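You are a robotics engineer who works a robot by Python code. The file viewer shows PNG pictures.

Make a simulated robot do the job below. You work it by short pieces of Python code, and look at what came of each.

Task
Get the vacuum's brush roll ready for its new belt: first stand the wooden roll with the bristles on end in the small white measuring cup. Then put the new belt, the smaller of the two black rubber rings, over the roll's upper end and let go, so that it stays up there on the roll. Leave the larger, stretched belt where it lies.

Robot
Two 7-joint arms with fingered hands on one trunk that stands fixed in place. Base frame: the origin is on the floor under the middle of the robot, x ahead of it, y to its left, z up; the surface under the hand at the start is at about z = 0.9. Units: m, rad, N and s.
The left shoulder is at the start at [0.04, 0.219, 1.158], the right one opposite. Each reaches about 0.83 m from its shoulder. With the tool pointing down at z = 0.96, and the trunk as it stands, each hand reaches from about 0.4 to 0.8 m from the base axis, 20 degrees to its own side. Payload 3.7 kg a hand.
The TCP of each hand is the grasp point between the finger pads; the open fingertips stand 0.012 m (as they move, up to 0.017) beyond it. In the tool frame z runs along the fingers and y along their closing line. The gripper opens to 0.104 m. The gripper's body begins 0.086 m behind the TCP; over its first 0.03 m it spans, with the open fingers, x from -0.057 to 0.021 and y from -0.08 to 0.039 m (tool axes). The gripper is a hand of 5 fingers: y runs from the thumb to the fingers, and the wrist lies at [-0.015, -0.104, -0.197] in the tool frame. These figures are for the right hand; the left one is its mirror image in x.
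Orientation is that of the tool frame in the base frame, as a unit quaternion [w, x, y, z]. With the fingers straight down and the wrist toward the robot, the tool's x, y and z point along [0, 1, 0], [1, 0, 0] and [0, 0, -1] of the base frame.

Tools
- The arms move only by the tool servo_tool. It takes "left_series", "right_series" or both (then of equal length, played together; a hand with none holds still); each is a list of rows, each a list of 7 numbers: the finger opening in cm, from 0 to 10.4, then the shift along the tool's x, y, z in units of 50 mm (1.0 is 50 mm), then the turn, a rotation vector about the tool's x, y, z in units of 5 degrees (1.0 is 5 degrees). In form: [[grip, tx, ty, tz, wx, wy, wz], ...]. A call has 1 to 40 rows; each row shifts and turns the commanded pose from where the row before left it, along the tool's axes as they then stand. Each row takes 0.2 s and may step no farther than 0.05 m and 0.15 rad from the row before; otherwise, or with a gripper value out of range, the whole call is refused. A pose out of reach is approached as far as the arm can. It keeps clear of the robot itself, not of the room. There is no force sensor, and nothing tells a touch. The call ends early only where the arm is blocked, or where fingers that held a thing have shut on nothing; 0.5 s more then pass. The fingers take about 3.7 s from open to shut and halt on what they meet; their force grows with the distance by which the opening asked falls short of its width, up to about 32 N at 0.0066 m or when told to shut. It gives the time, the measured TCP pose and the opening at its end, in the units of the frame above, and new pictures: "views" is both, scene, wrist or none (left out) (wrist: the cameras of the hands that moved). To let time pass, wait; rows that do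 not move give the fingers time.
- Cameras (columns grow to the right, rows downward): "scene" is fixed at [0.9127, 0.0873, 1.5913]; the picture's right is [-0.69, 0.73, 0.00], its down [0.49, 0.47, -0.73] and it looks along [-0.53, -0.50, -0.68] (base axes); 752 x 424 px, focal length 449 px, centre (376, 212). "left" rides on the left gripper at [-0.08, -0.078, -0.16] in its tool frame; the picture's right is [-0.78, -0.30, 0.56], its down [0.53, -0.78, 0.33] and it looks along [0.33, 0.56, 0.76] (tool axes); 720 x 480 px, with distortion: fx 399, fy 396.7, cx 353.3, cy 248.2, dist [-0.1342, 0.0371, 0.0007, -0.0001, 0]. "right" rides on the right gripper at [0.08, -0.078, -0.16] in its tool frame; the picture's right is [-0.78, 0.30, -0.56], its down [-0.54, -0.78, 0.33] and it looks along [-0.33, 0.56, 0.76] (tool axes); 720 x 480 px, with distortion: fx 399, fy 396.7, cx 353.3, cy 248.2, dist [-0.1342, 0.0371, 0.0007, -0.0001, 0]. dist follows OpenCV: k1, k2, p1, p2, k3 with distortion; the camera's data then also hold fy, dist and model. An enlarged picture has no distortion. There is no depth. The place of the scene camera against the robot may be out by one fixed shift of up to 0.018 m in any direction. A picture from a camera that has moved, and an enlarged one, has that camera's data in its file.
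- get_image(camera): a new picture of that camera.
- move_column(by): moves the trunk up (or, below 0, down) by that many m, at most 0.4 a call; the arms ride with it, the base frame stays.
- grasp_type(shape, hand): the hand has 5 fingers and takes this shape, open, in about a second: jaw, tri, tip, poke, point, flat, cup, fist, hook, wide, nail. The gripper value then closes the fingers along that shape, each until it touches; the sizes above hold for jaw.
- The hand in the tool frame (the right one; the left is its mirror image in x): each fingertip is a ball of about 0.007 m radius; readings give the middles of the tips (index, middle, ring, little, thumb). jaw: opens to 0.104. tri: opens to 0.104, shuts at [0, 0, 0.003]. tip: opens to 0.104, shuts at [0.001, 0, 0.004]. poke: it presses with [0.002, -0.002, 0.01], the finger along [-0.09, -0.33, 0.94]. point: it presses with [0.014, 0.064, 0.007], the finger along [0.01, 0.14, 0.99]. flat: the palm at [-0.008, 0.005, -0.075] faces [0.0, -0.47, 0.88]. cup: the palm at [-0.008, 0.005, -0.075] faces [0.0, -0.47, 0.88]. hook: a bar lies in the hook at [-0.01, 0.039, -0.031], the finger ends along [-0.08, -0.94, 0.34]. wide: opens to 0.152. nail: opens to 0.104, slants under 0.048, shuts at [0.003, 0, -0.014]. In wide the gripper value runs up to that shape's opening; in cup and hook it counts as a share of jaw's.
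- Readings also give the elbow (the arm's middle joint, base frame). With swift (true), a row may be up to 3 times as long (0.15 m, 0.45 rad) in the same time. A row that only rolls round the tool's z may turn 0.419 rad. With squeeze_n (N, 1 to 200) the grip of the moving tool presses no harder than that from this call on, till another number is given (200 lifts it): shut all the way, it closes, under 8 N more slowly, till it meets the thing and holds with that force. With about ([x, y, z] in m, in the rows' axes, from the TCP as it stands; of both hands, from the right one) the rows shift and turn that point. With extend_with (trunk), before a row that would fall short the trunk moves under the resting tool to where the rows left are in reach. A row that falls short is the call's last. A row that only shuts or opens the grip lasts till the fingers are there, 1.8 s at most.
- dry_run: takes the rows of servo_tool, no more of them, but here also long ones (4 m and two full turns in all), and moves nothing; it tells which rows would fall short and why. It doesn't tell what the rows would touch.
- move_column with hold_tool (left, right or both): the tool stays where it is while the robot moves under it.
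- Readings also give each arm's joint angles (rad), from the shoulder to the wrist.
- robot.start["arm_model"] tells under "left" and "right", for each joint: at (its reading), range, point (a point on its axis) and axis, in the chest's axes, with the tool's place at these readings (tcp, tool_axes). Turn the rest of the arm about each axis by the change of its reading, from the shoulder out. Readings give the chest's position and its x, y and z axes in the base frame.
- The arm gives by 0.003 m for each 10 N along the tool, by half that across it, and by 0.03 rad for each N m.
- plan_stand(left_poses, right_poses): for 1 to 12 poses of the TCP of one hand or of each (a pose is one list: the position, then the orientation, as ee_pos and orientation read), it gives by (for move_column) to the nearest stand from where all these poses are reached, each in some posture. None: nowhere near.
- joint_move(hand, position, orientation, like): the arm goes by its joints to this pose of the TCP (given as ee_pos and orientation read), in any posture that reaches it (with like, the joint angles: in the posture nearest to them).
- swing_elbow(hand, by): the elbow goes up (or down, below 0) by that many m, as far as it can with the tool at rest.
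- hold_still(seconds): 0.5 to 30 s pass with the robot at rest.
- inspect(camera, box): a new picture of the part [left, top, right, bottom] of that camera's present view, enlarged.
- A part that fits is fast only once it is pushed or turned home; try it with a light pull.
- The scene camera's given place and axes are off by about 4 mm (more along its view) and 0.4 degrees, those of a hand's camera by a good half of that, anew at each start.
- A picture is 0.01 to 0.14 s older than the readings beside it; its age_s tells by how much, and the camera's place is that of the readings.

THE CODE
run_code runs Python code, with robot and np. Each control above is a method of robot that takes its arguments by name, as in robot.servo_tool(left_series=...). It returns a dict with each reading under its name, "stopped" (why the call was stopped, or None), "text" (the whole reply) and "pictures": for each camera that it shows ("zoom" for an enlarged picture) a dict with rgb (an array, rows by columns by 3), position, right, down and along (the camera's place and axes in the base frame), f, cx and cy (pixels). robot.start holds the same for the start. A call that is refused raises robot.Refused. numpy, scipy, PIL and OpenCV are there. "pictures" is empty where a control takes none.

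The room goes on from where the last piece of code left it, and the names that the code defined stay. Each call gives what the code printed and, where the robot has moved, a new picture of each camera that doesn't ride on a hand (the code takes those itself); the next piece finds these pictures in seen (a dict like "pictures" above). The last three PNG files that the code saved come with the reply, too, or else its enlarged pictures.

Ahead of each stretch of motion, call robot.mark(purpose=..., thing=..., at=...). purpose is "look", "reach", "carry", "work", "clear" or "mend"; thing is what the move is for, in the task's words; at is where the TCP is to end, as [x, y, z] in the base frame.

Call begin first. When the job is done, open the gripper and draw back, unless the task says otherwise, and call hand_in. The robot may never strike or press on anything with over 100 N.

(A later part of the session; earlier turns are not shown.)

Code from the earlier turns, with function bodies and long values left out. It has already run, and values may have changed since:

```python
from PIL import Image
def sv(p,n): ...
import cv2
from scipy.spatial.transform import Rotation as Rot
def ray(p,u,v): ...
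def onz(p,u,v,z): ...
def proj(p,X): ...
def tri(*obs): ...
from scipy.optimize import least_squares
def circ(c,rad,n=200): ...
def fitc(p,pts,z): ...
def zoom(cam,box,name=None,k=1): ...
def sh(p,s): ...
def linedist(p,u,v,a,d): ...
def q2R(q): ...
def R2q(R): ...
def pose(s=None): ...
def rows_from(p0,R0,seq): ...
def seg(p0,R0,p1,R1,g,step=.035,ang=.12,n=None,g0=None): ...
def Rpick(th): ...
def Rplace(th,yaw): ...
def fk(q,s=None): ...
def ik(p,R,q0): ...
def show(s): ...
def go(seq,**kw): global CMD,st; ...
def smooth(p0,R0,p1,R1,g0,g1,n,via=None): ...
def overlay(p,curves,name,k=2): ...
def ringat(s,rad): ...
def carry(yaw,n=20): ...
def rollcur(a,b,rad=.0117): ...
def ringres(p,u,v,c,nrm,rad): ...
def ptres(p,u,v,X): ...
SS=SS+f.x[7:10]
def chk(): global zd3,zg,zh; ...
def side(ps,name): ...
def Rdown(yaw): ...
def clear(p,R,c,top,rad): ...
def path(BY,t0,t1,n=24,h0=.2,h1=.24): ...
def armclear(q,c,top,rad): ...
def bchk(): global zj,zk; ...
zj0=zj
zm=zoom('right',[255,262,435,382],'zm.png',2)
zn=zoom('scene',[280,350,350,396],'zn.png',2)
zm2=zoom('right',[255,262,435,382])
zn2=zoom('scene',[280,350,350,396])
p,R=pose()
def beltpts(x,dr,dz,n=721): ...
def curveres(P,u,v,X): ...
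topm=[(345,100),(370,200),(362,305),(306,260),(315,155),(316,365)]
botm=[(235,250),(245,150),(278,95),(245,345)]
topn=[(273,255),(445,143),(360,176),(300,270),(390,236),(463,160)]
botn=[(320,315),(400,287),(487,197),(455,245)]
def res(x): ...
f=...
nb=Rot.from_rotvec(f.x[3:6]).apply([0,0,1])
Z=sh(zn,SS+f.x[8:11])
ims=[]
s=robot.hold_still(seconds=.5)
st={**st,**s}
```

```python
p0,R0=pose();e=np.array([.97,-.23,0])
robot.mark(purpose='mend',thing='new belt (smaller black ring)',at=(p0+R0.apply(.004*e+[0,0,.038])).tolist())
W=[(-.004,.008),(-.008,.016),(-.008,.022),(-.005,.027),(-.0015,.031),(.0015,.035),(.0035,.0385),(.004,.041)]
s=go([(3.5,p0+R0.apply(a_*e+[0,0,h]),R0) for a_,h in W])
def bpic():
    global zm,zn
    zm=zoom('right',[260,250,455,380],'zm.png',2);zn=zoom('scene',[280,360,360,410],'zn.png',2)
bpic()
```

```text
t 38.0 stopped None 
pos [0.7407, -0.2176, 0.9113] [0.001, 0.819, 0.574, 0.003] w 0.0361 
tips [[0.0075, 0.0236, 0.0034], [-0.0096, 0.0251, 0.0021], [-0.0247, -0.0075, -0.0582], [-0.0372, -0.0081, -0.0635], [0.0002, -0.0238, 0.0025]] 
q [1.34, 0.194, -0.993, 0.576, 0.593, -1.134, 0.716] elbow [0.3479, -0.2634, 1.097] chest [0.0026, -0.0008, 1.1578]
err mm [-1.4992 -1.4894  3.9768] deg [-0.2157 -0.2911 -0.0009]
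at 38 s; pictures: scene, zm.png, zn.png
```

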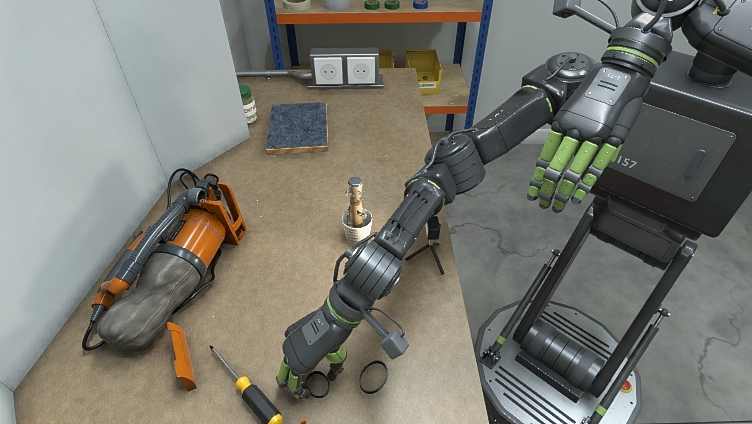

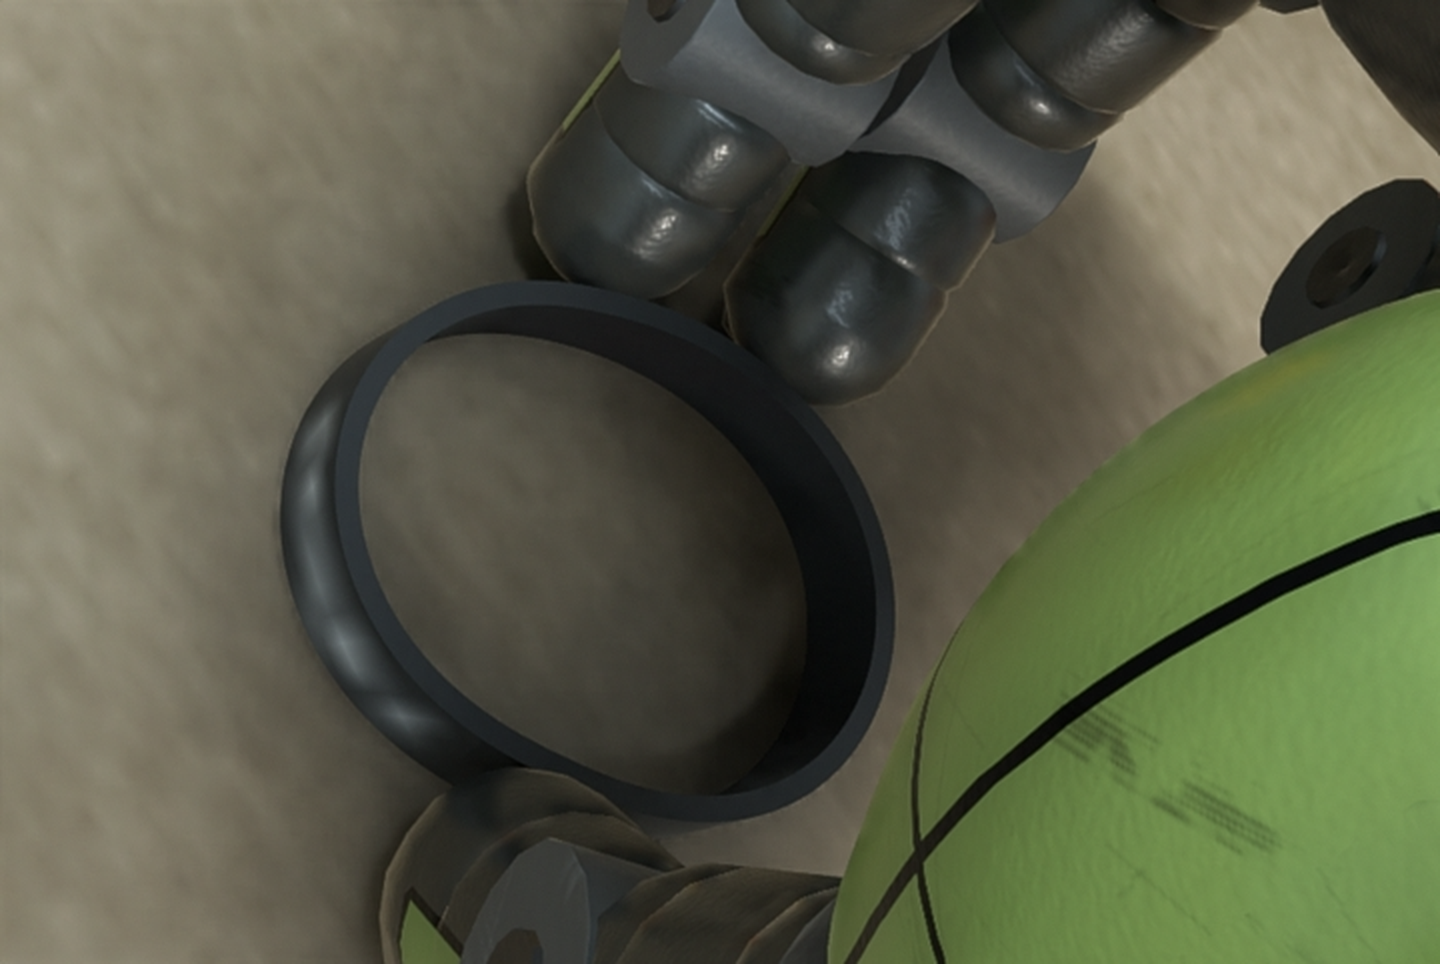

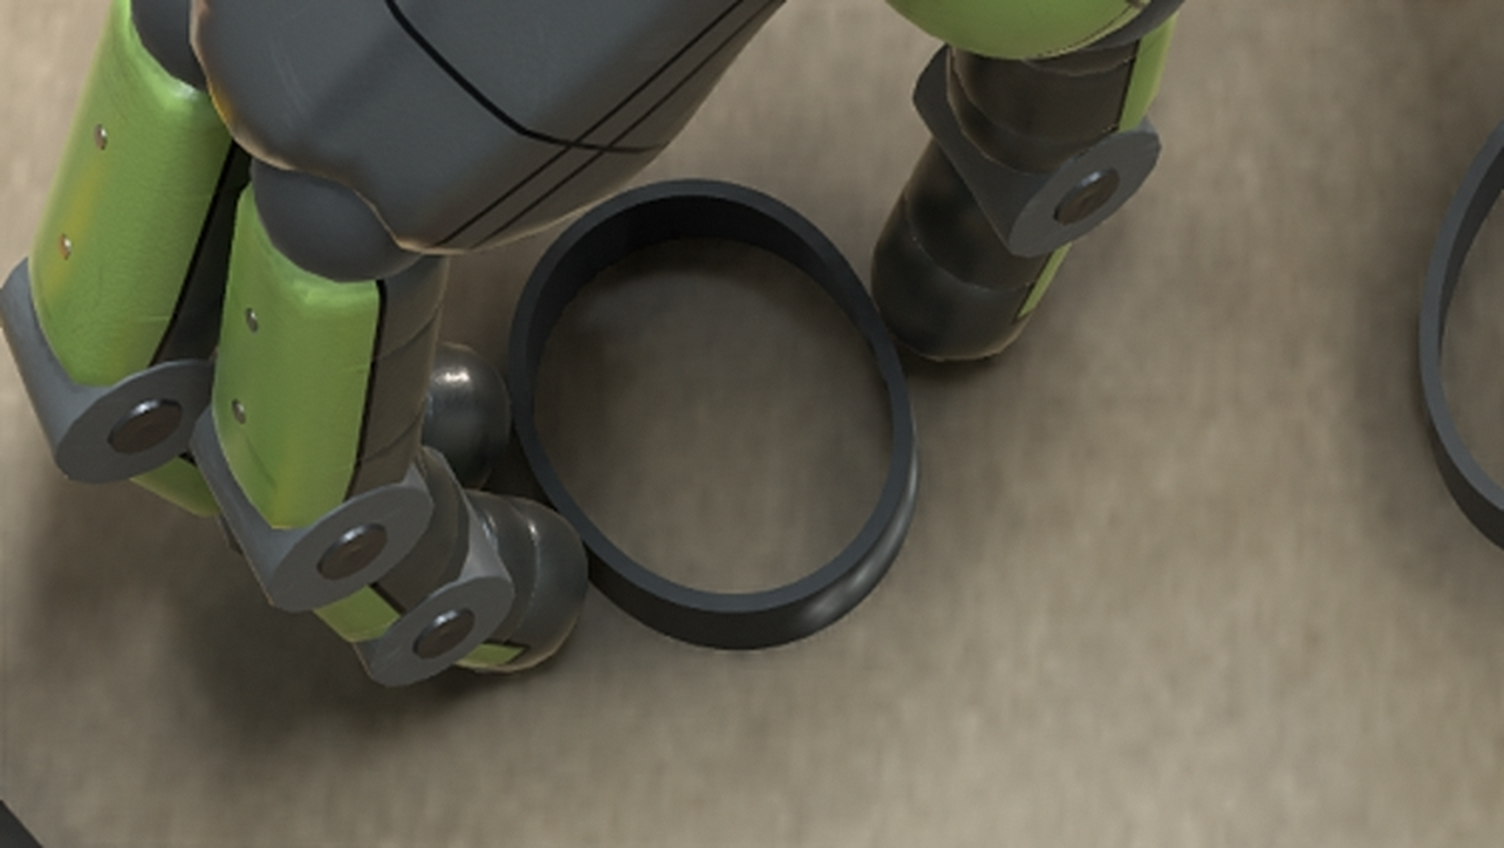

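```python
m=.001/.05
s=robot.servo_tool(right_series=[[4.2,0,0,-.6*m,0,0,0],[4.2,0,0,-.6*m,0,0,0],[4.2,1.3*m,-.2*m,-.3*m,0,0,0],[4.2,1.3*m,-.2*m,0,0,0,0]]);st={**st,**s};show(st)
bpic()
```

```text
t 39.7 stopped None 
pos [0.7413, -0.2147, 0.9126] [-0.001, 0.819, 0.574, 0.002] w 0.0432 
tips [[0.009, 0.0286, 0.0046], [-0.0093, 0.0282, 0.0032], [-0.0249, -0.0071, -0.055], [-0.0356, -0.0077, -0.0625], [-0.0001, -0.0304, 0.0027]] 
q [1.347, 0.18, -0.991, 0.555, 0.595, -1.131, 0.71] elbow [0.3488, -0.2568, 1.0976] chest [0.0031, -0.0008, 1.1578]
at 40 s; pictures: scene, zm.png, zn.png
```

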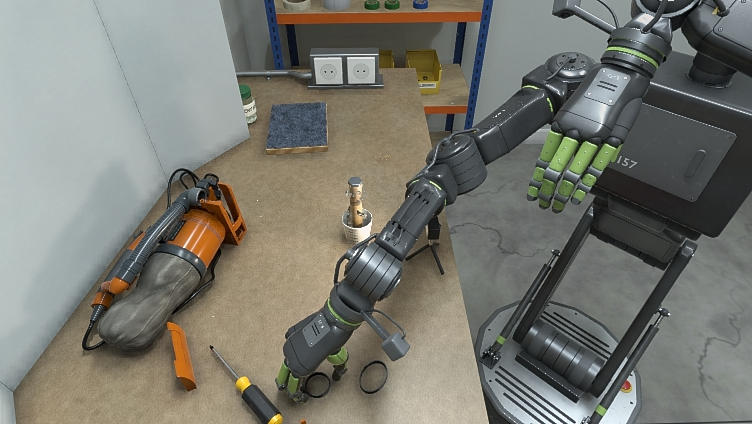

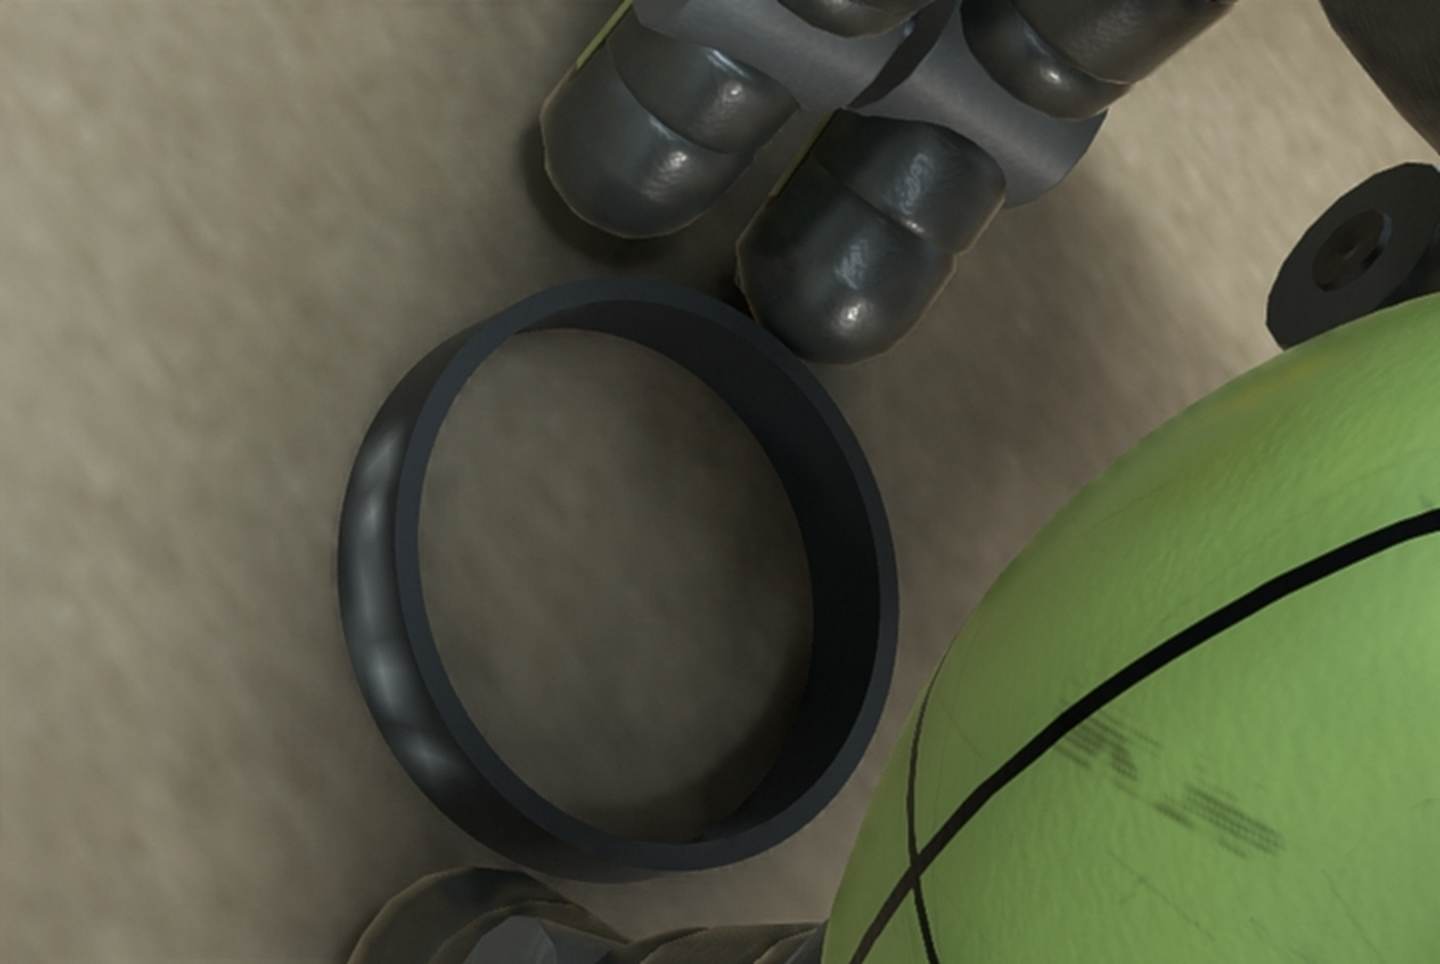

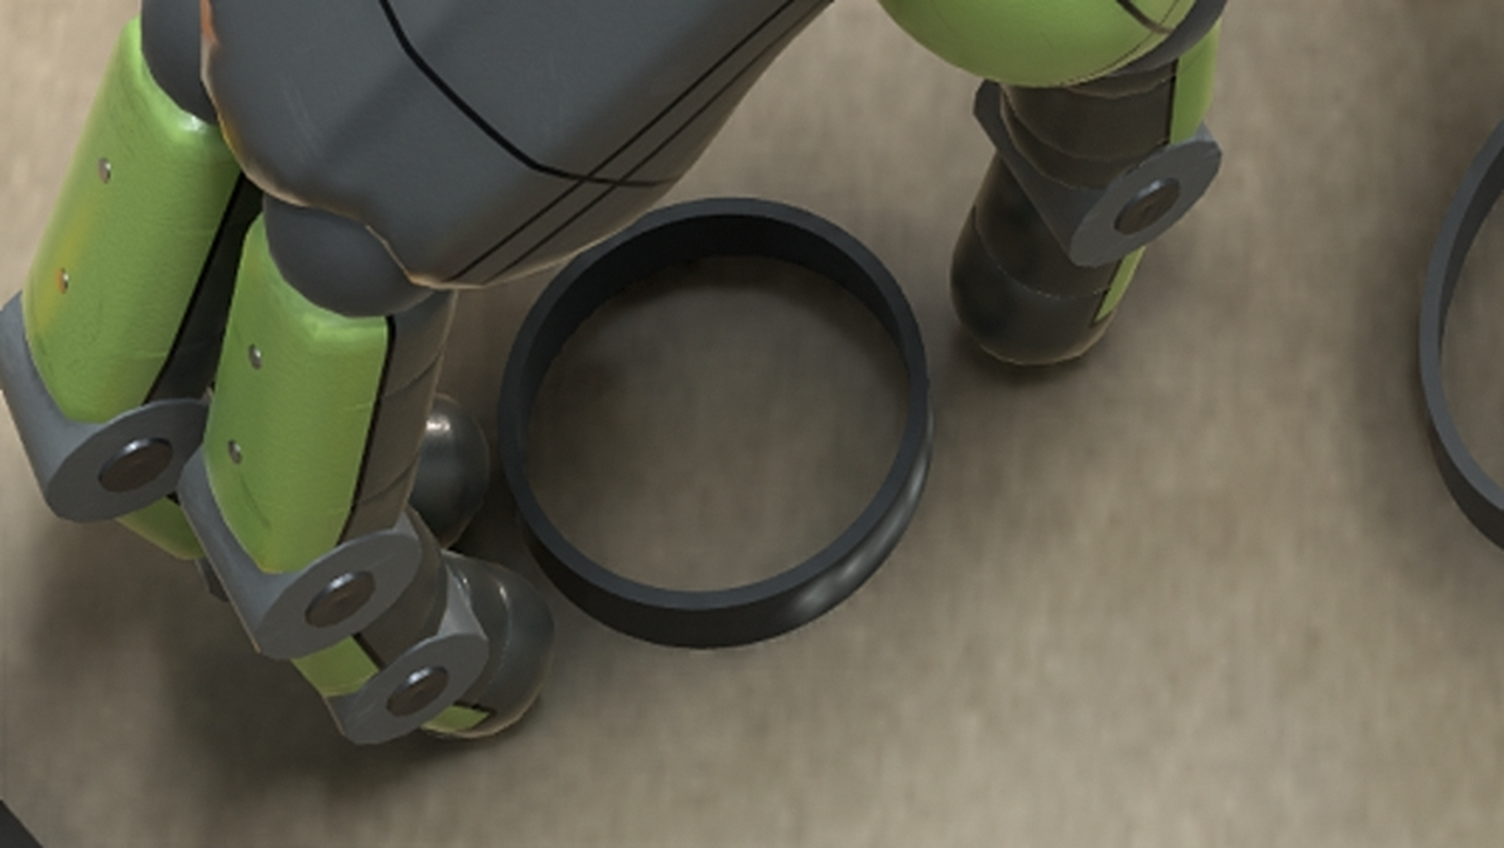

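```python
p,R=pose()
def gaps(P,c,tp):
    C=onz(P,*c,.908)
    for k,uv in tp.items():
        v=R.inv().apply(onz(P,*uv,.908)-C);print(' ',k,(v[:2]*1000).round(1),round(np.linalg.norm(v)*1000,1))
zk_old=zoom('scene',[265,340,375,410])
print('old');gaps(sh(zk_old,SS),(358,261),dict(i=(273.5,328.5),m=(242.5,274),t=(458.5,214)))
print('now');gaps(sh(zn,SS),(357,201.5),dict(i=(241.5,316),m=(208,232.5),t=(515.5,142.5)))
print('old hand');gaps(zj0,(352,255),dict(i=(365,94.5),m=(444,137)))
print('now hand');gaps(zm,(323.5,287),dict(i=(317,73),m=(418,134)))
im=np.asarray(zn['rgb']).astype(float);Image.fromarray(np.clip(255*(im/255)**.55,0,255).astype('uint8')).resize((1504,848),Image.LANCZOS).save('w.png')
```

```text
old
  i [ 7.1 25.7] 26.7
  m [-10.1  28. ] 29.7
  t [ -0.2 -28.3] 28.3
now
  i [10.8 26.5] 28.7
  m [-6.7 26.7] 27.5
  t [  2.5 -30.7] 30.8
old hand
  i [ 8.1 28.2] 29.4
  m [-9.9 29.9] 31.5
now hand
  i [12.3 28.3] 30.9
  m [-6.6 29.2] 29.9
at 40 s; pictures: w.png
```

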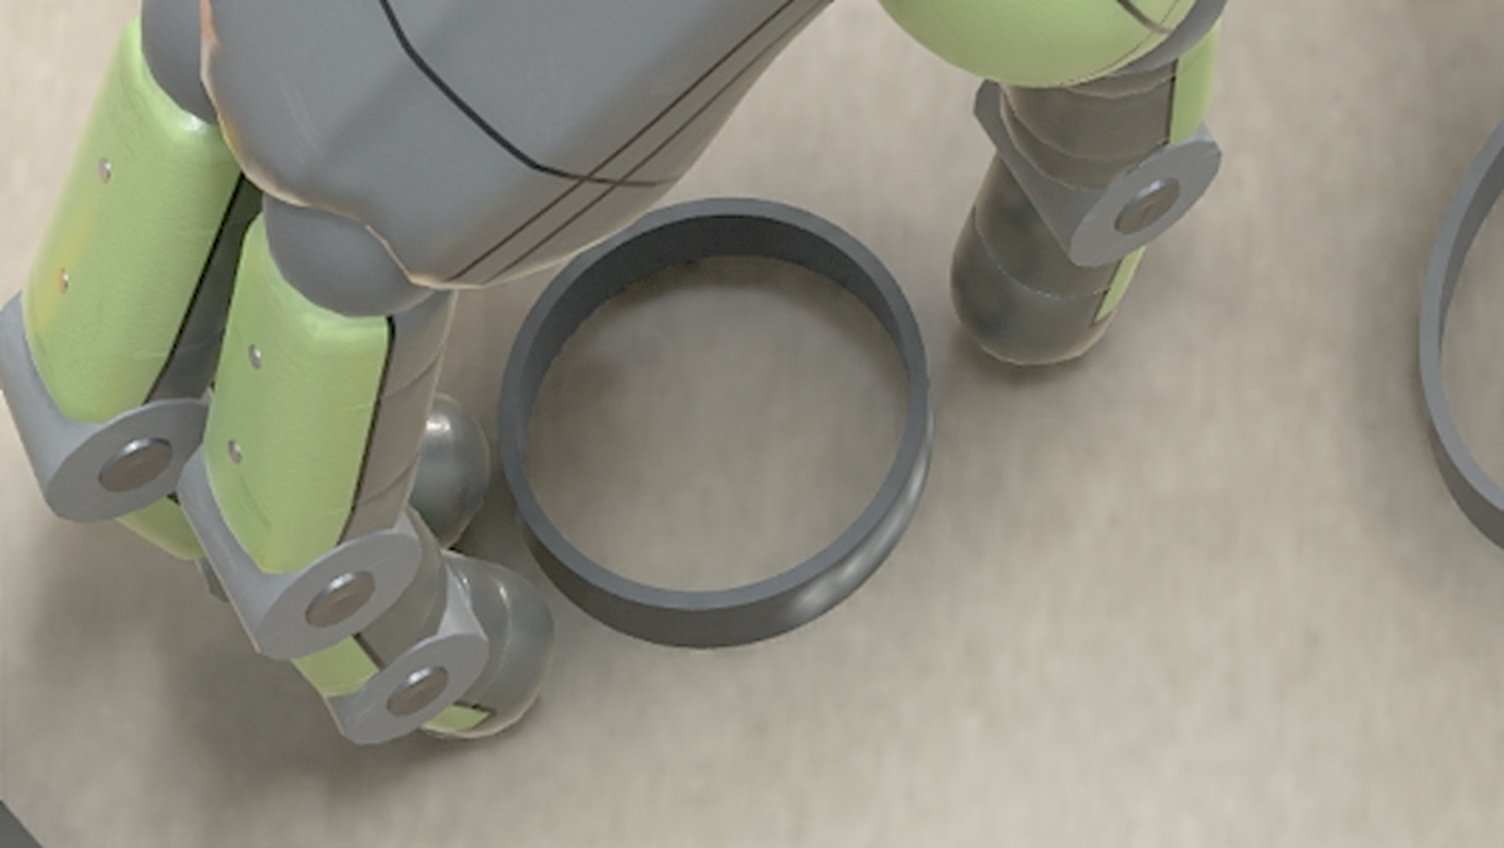

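```python
s=robot.servo_tool(right_series=[[3.5,0,0,0,0,0,0],[3.5,-.3*m,0,.9*m,0,0,0],[3.5,-.3*m,0,.9*m,0,0,0]],squeeze_n=1);st={**st,**s};show(st)
def bpic():
    global zm,zn
    zm=zoom('right',[260,250,455,380]);zn=zoom('scene',[280,360,360,410])
    for z_,n_ in ((zm,'zm.png'),(zn,'zn.png')):
        im=np.asarray(z_['rgb']).astype(float);Image.fromarray(np.clip(255*(im/255)**.6,0,255).astype('uint8')).resize((im.shape[1]*2,im.shape[0]*2),Image.LANCZOS).save(n_)
bpic()
```

```text
t 40.7 stopped None 
pos [0.7413, -0.2132, 0.9121] [-0.001, 0.818, 0.575, 0.003] w 0.0428 
tips [[0.009, 0.0286, 0.0046], [-0.0095, 0.0274, 0.0042], [-0.0246, -0.007, -0.0567], [-0.0364, -0.0075, -0.0632], [-0.0011, -0.031, 0.0025]] 
q [1.349, 0.176, -0.991, 0.546, 0.597, -1.126, 0.709] elbow [0.3502, -0.2564, 1.0981] chest [0.0023, -0.0003, 1.1578]
at 41 s; pictures: scene, zm.png, zn.png
```

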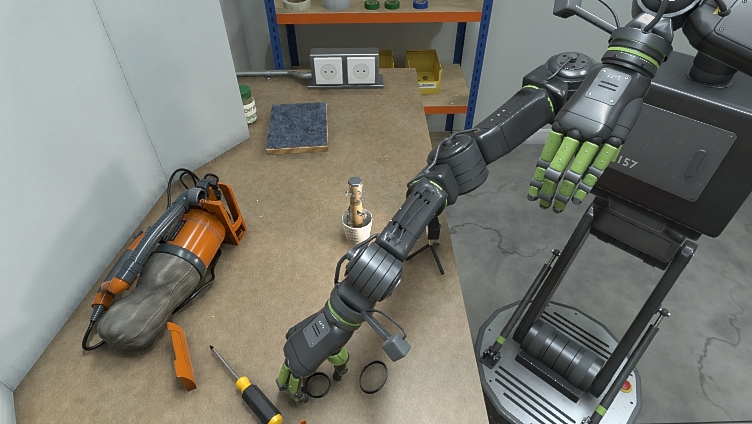

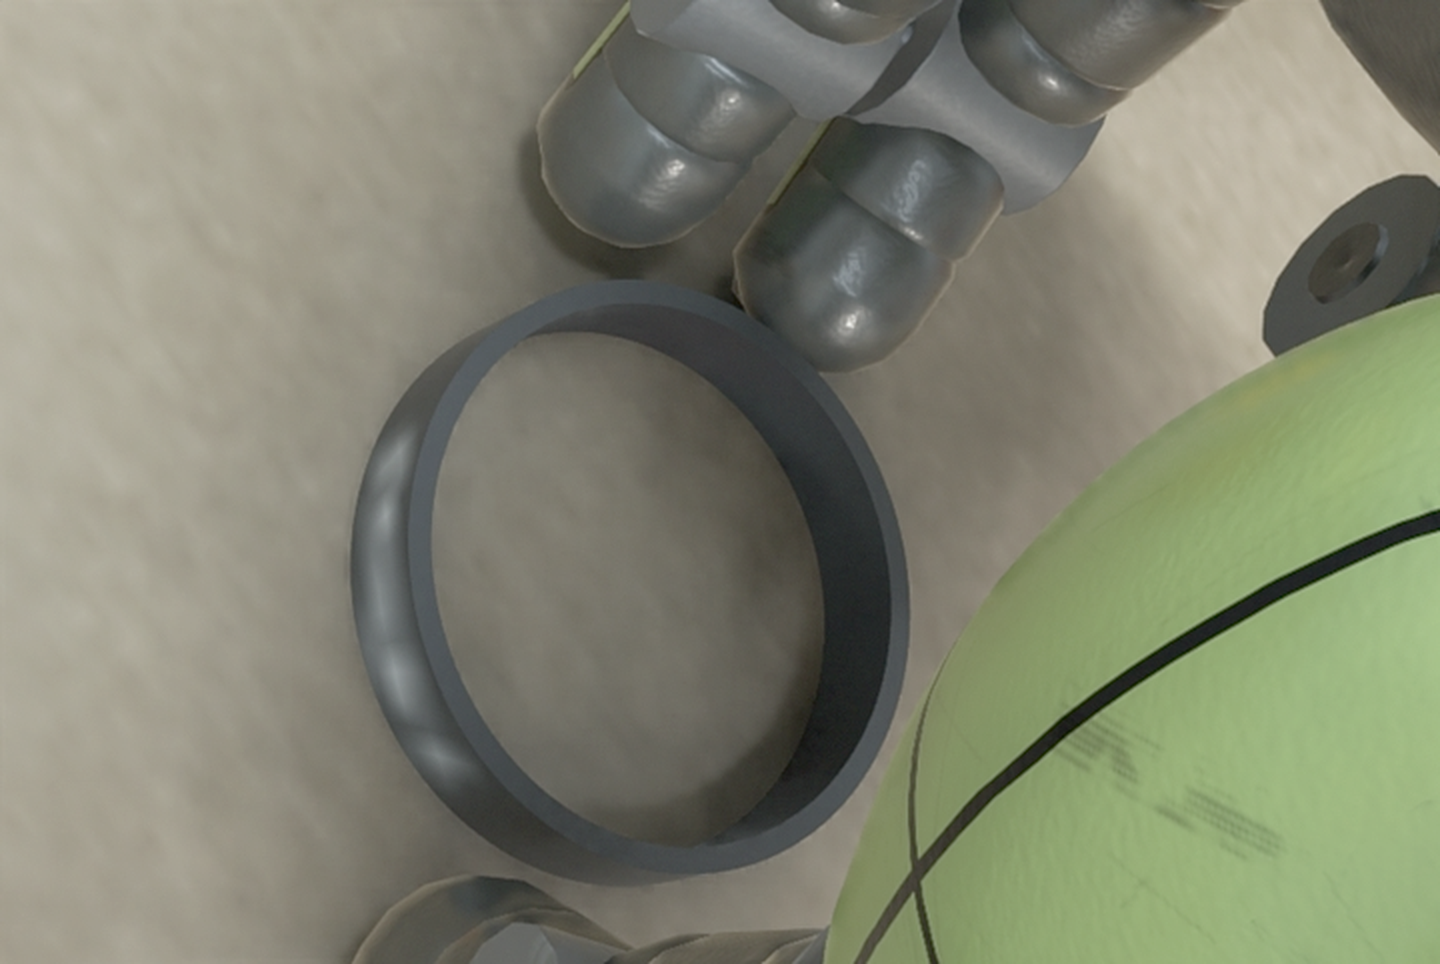

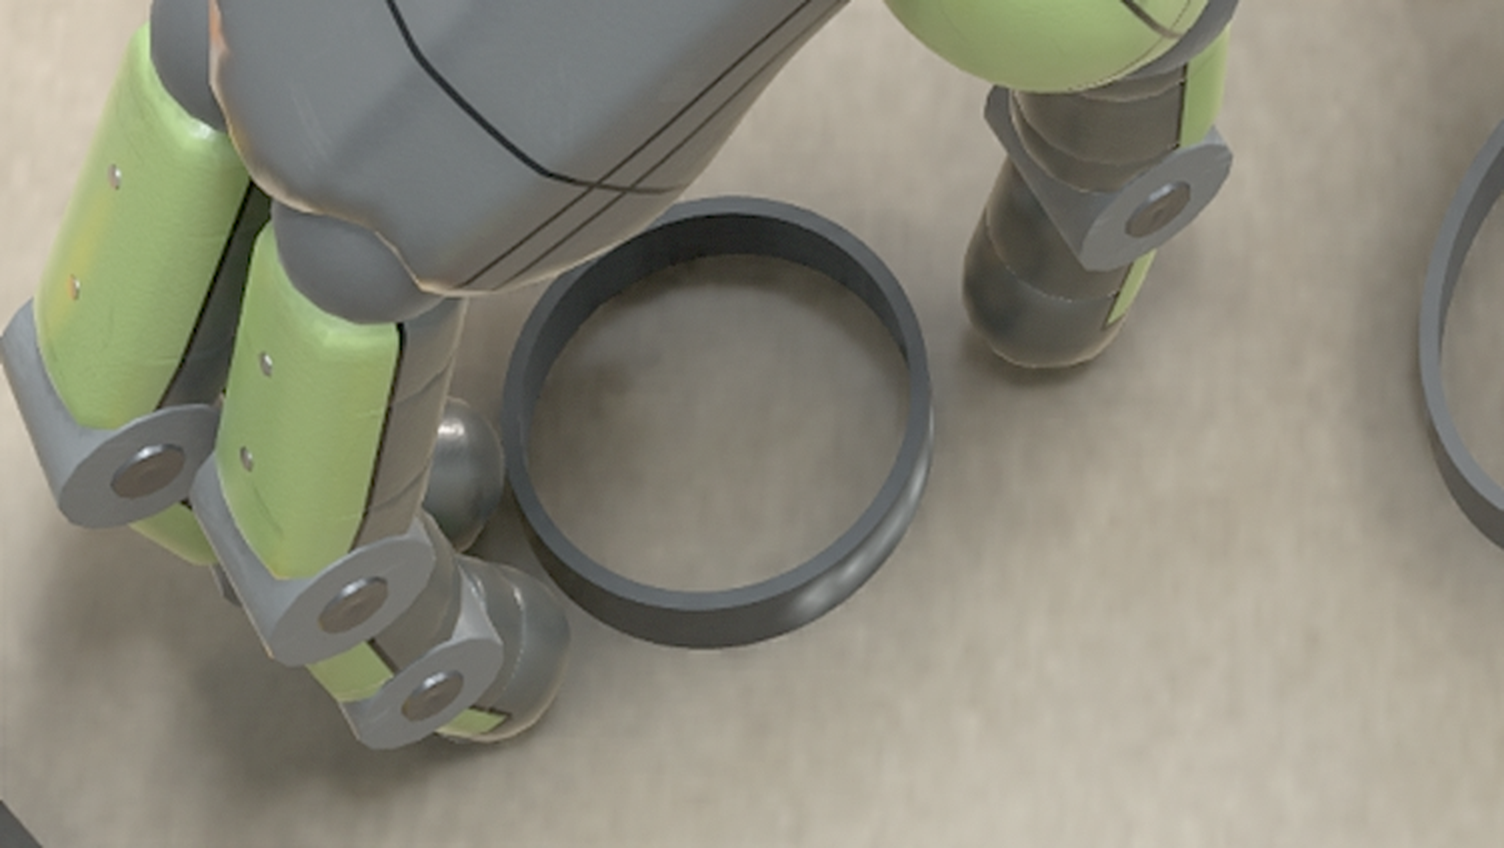

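```python
print(s['text'][-900:])
s=robot.hold_still(seconds=.5);st={**st,**s};show(st)
bpic()
```

```text
jaw
left_fingertips: [[-0.0049, 0.0579, 0.0029], [0.0108, 0.0593, 0.0045], [0.0273, 0.0597, -0.0001], [0.0438, 0.0575, -0.0192], [0.0002, -0.0596, 0.0024]]
left_joint angles: [2.21, 0.113, -1.415, 1.546, 1.559, -1.724, 1.429]
left_elbow: [0.2934, 0.2379, 1.3476]
right_ee_pos: [0.7413, -0.2132, 0.9121]
right_orientation: [-0.001, 0.818, 0.575, 0.003]
right_gripper_width: 0.0428
right_shape: tri
right_fingertips: [[0.009, 0.0286, 0.0046], [-0.0095, 0.0274, 0.0042], [-0.0246, -0.007, -0.0567], [-0.0364, -0.0075, -0.0632], [-0.0011, -0.031, 0.0025]]
right_joint angles: [1.349, 0.176, -0.991, 0.546, 0.597, -1.126, 0.709]
right_elbow: [0.3502, -0.2564, 1.0981]
right joints allow a turn about the tool's z of: [0.175, -0.698]
trunk travel left (down, up): [-0.395, 0.077]
chest position: [0.0023, -0.0003, 1.1578]
chest axes: [[1.0, 0.0001, -0.0018], [-0.0001, 1.0, 0.0005], [0.0018, -0.0005, 1.0]]
t 41.2 stopped None 
pos [0.7413, -0.2132, 0.9121] [-0.001, 0.818, 0.575, 0.003] w 0.0424 
tips [[0.009, 0.0286, 0.0046], [-0.0095, 0.0274, 0.0042], [-0.0246, -0.007, -0.0567], [-0.0364, -0.0075, -0.0632], [-0.0011, -0.031, 0.0025]] 
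q [1.349, 0.175, -0.991, 0.546, 0.597, -1.126, 0.707] elbow [0.3517, -0.2572, 1.1016] chest [0.0023, -0.0004, 1.1578]
at 41 s; pictures: scene, zm.png, zn.png
```

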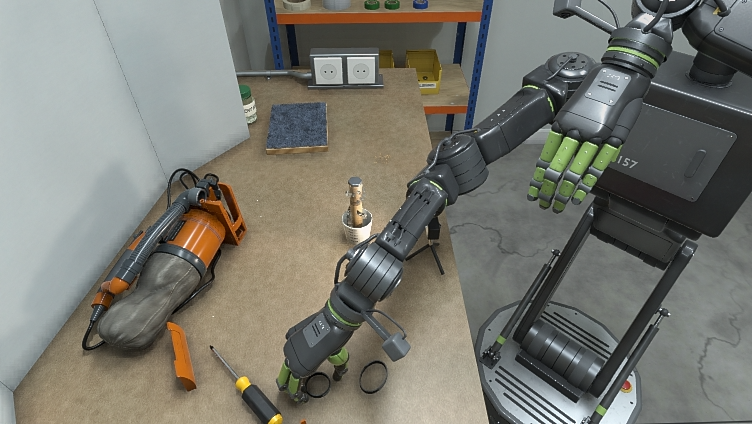

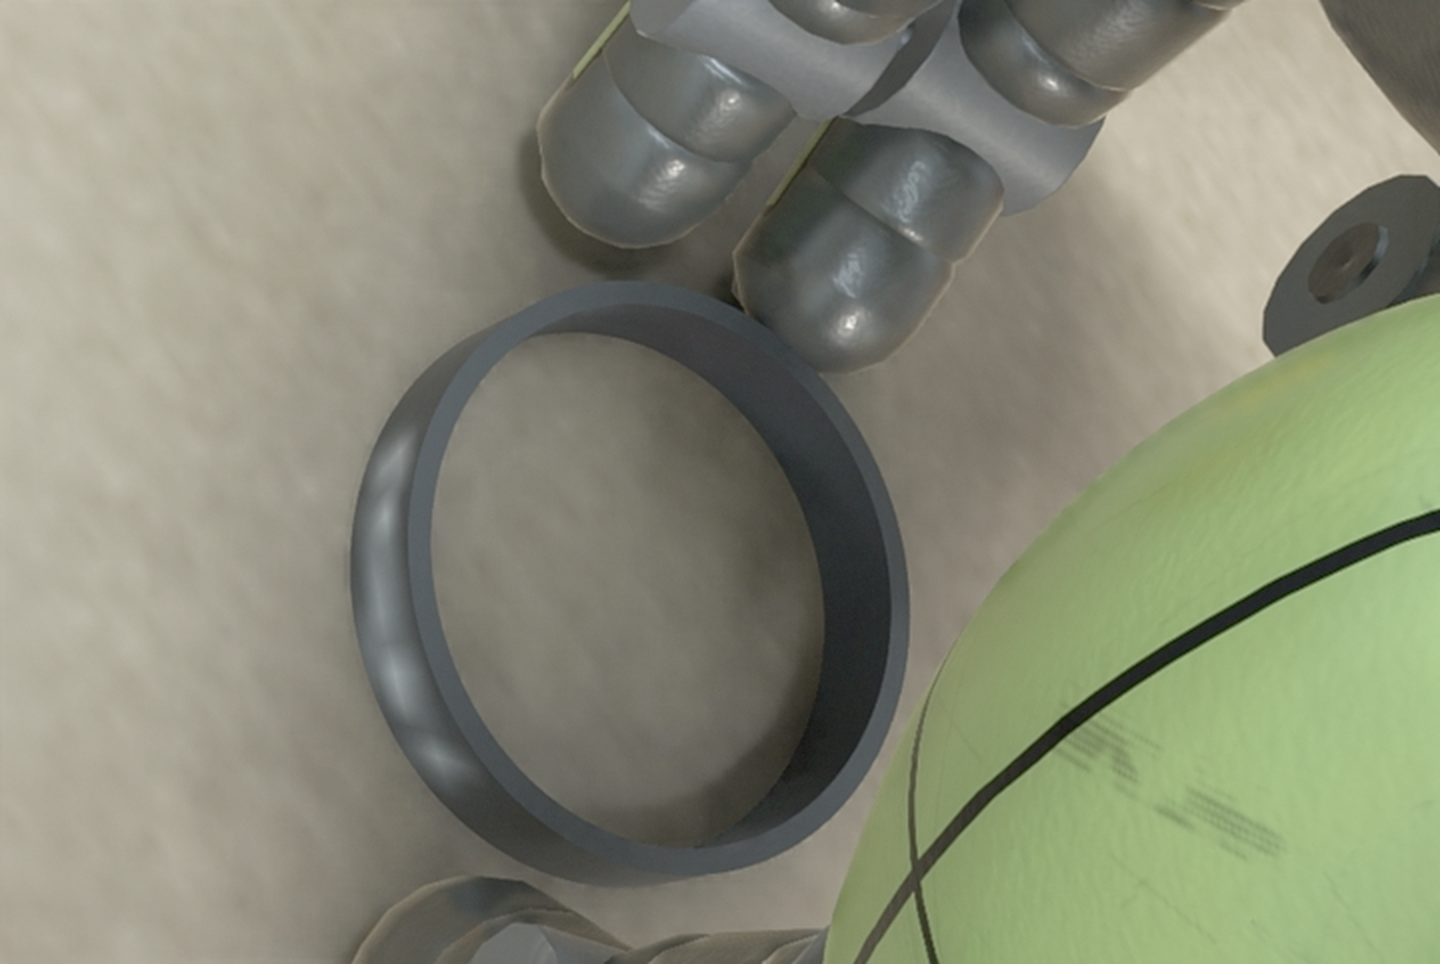

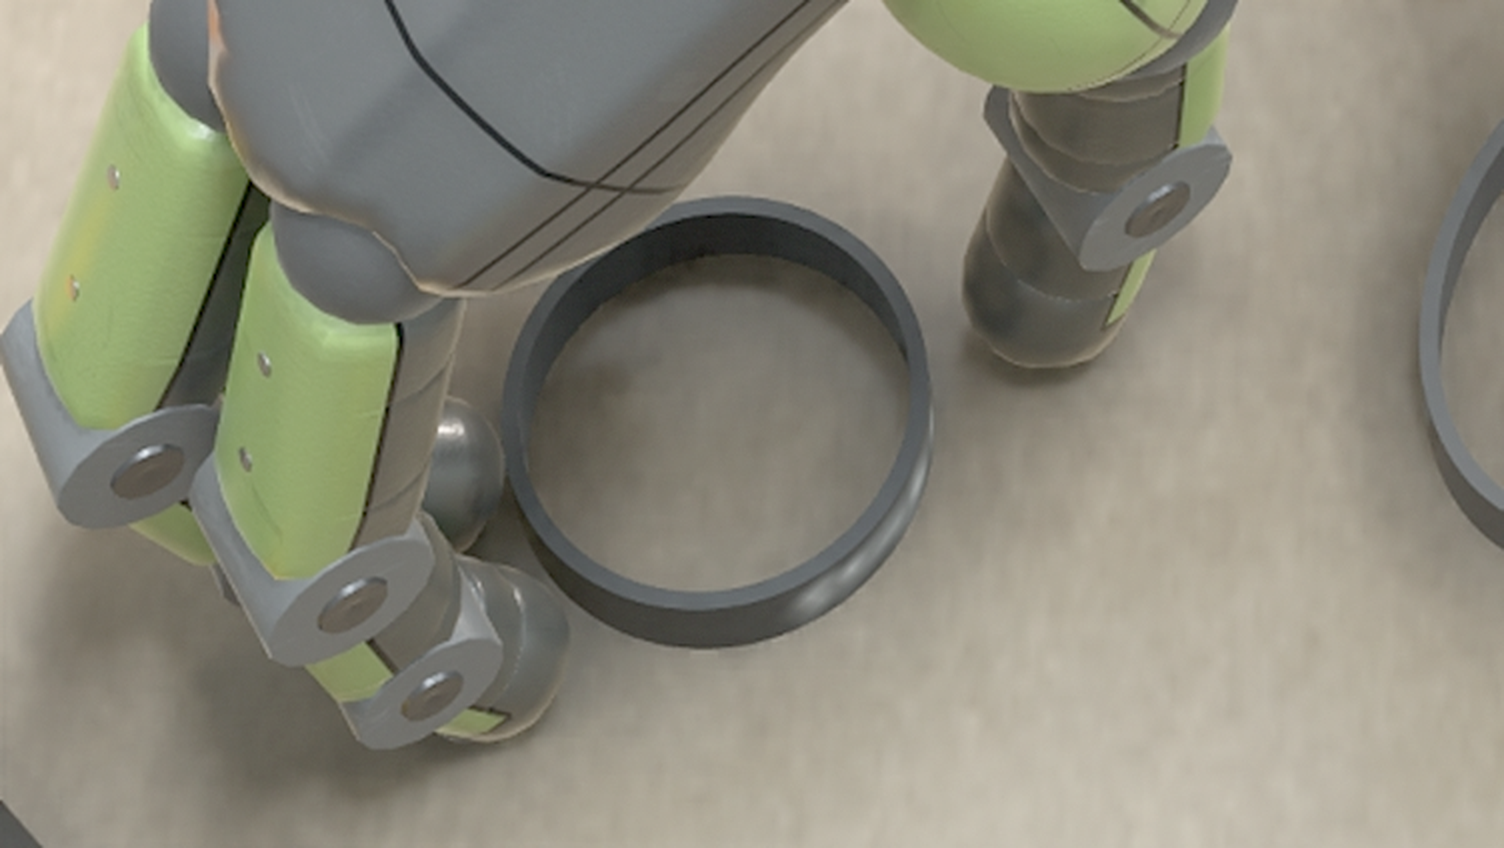

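```python
s=robot.servo_tool(right_series=[[4.2,0,0,-1.3*m,0,0,0],[4.2,-1.2*m,.7*m,-1.2*m,0,0,0],[4.2,-1.2*m,.7*m,0,0,0,0]]);st={**st,**s};show(st)
bpic()
```

```text
t 42.3 stopped None 
pos [0.7418, -0.2151, 0.911] [-0.001, 0.818, 0.575, 0.003] w 0.043 
tips [[0.009, 0.0286, 0.0046], [-0.0092, 0.029, 0.003], [-0.0253, -0.007, -0.0551], [-0.0362, -0.0084, -0.0628], [0.0009, -0.0296, 0.003]] 
q [1.346, 0.183, -0.99, 0.555, 0.597, -1.131, 0.707] elbow [0.3499, -0.259, 1.0987] chest [0.0029, -0.0003, 1.1578]
at 42 s; pictures: scene, zm.png, zn.png
```

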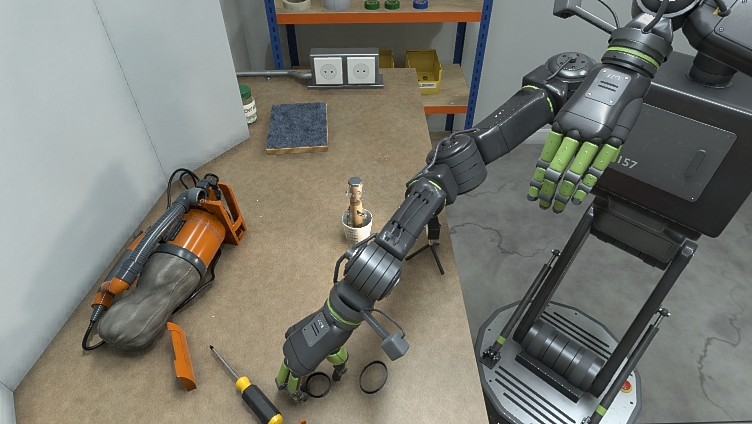

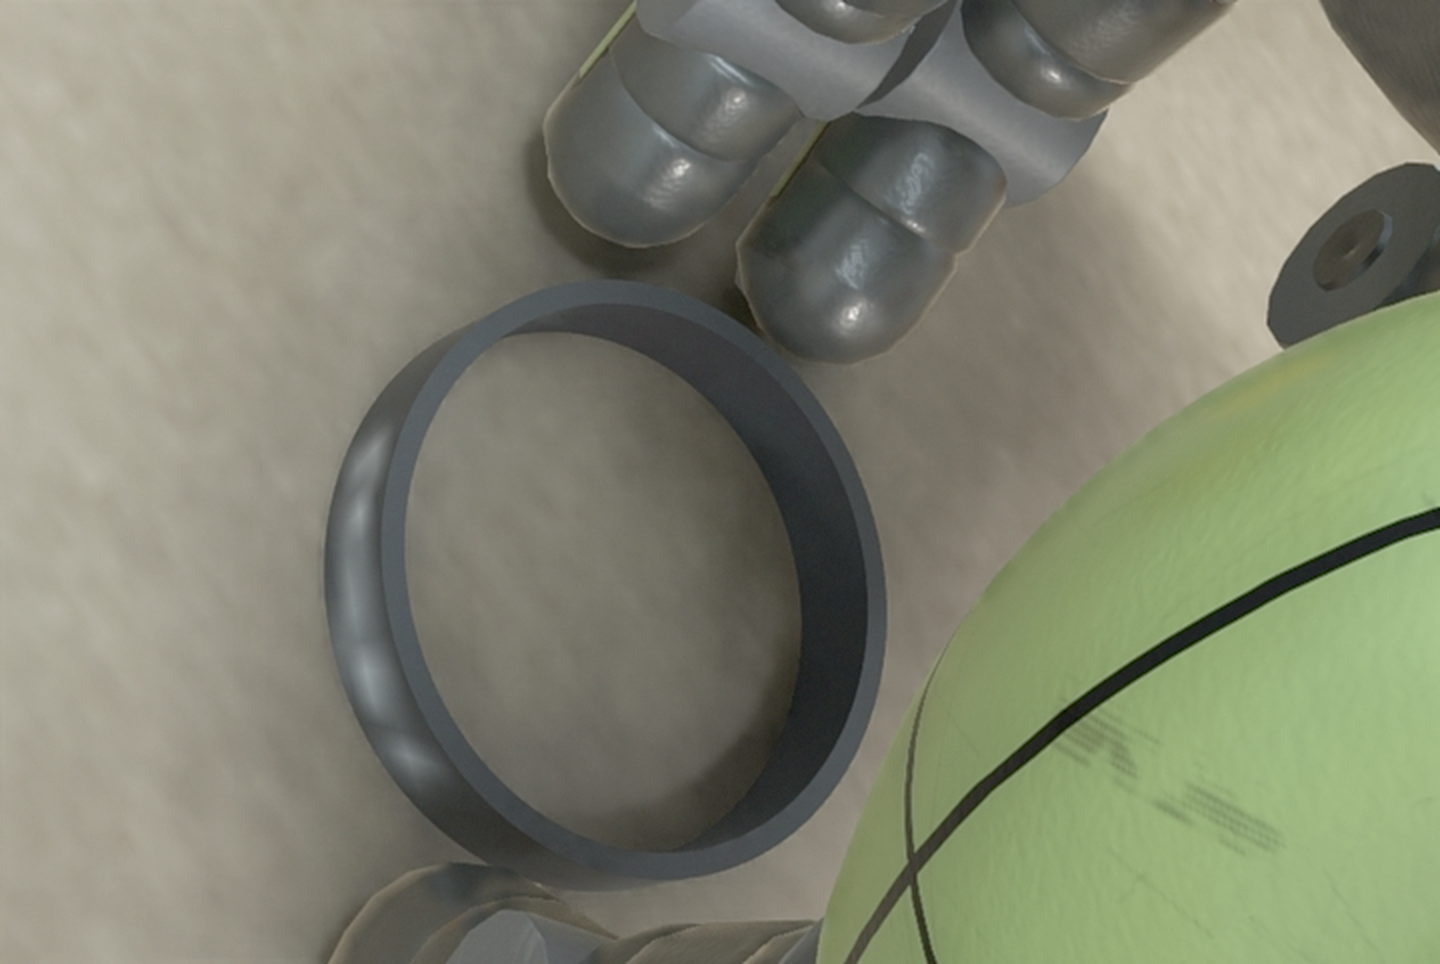

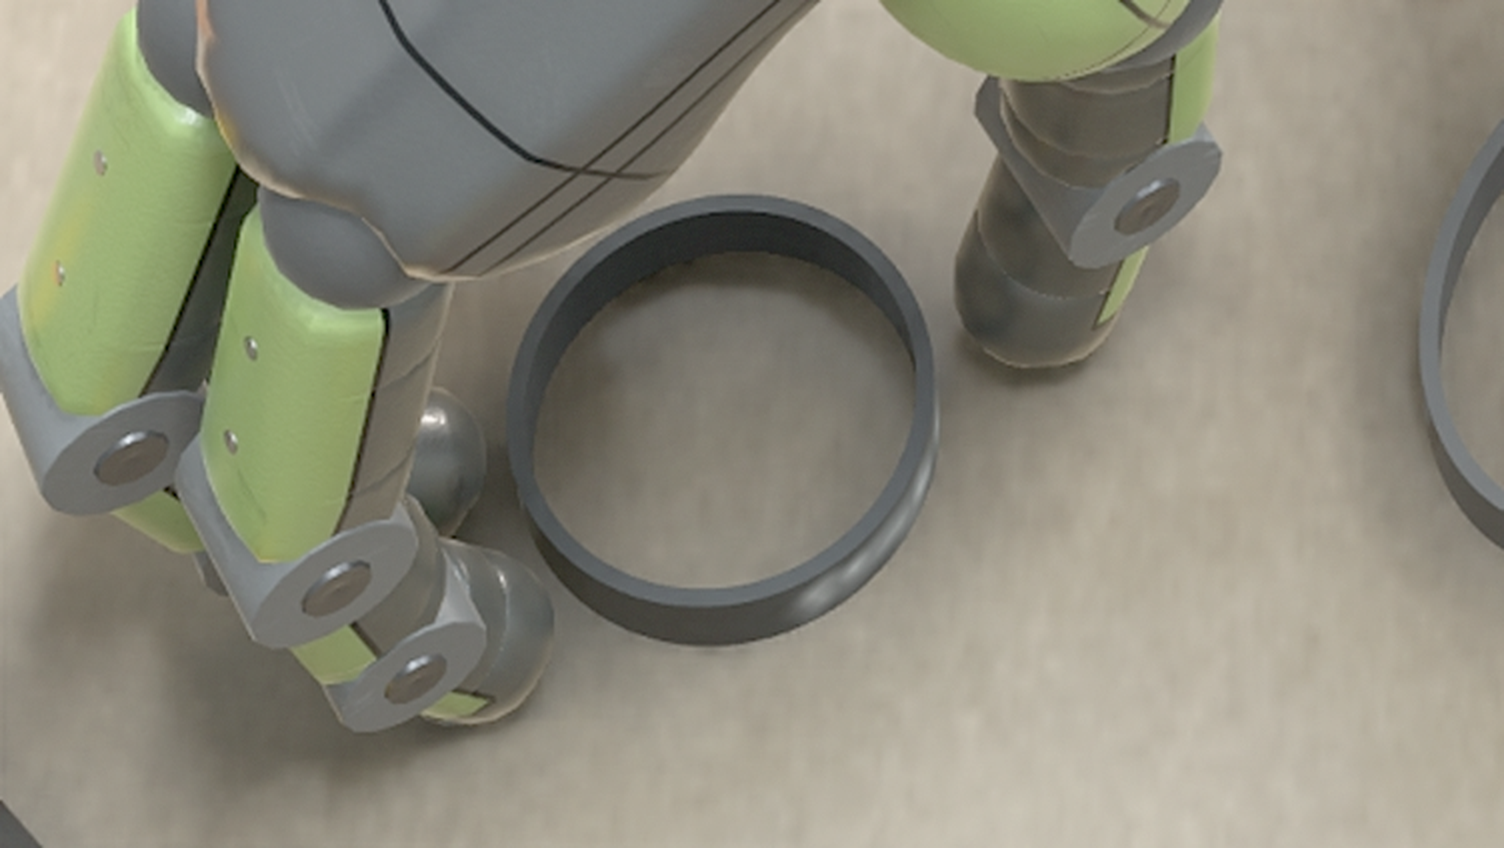

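```python
s=robot.servo_tool(right_series=[[4.2,0,0,-.8*m,0,0,0],[4.2,0,0,-.8*m,0,0,0]]);st={**st,**s};show(st)
bpic()
```

```text
t 43.2 stopped None 
pos [0.7416, -0.2169, 0.9111] [0.0, 0.819, 0.574, 0.001] w 0.0426 
tips [[0.009, 0.0286, 0.0046], [-0.0092, 0.029, 0.003], [-0.0253, -0.007, -0.0551], [-0.0362, -0.0084, -0.0628], [-0.0004, -0.028, 0.0024]] 
q [1.346, 0.187, -0.99, 0.562, 0.595, -1.133, 0.71] elbow [0.3491, -0.2637, 1.0968] chest [0.0031, -0.0003, 1.1579]
at 43 s; pictures: scene, zm.png, zn.png
```

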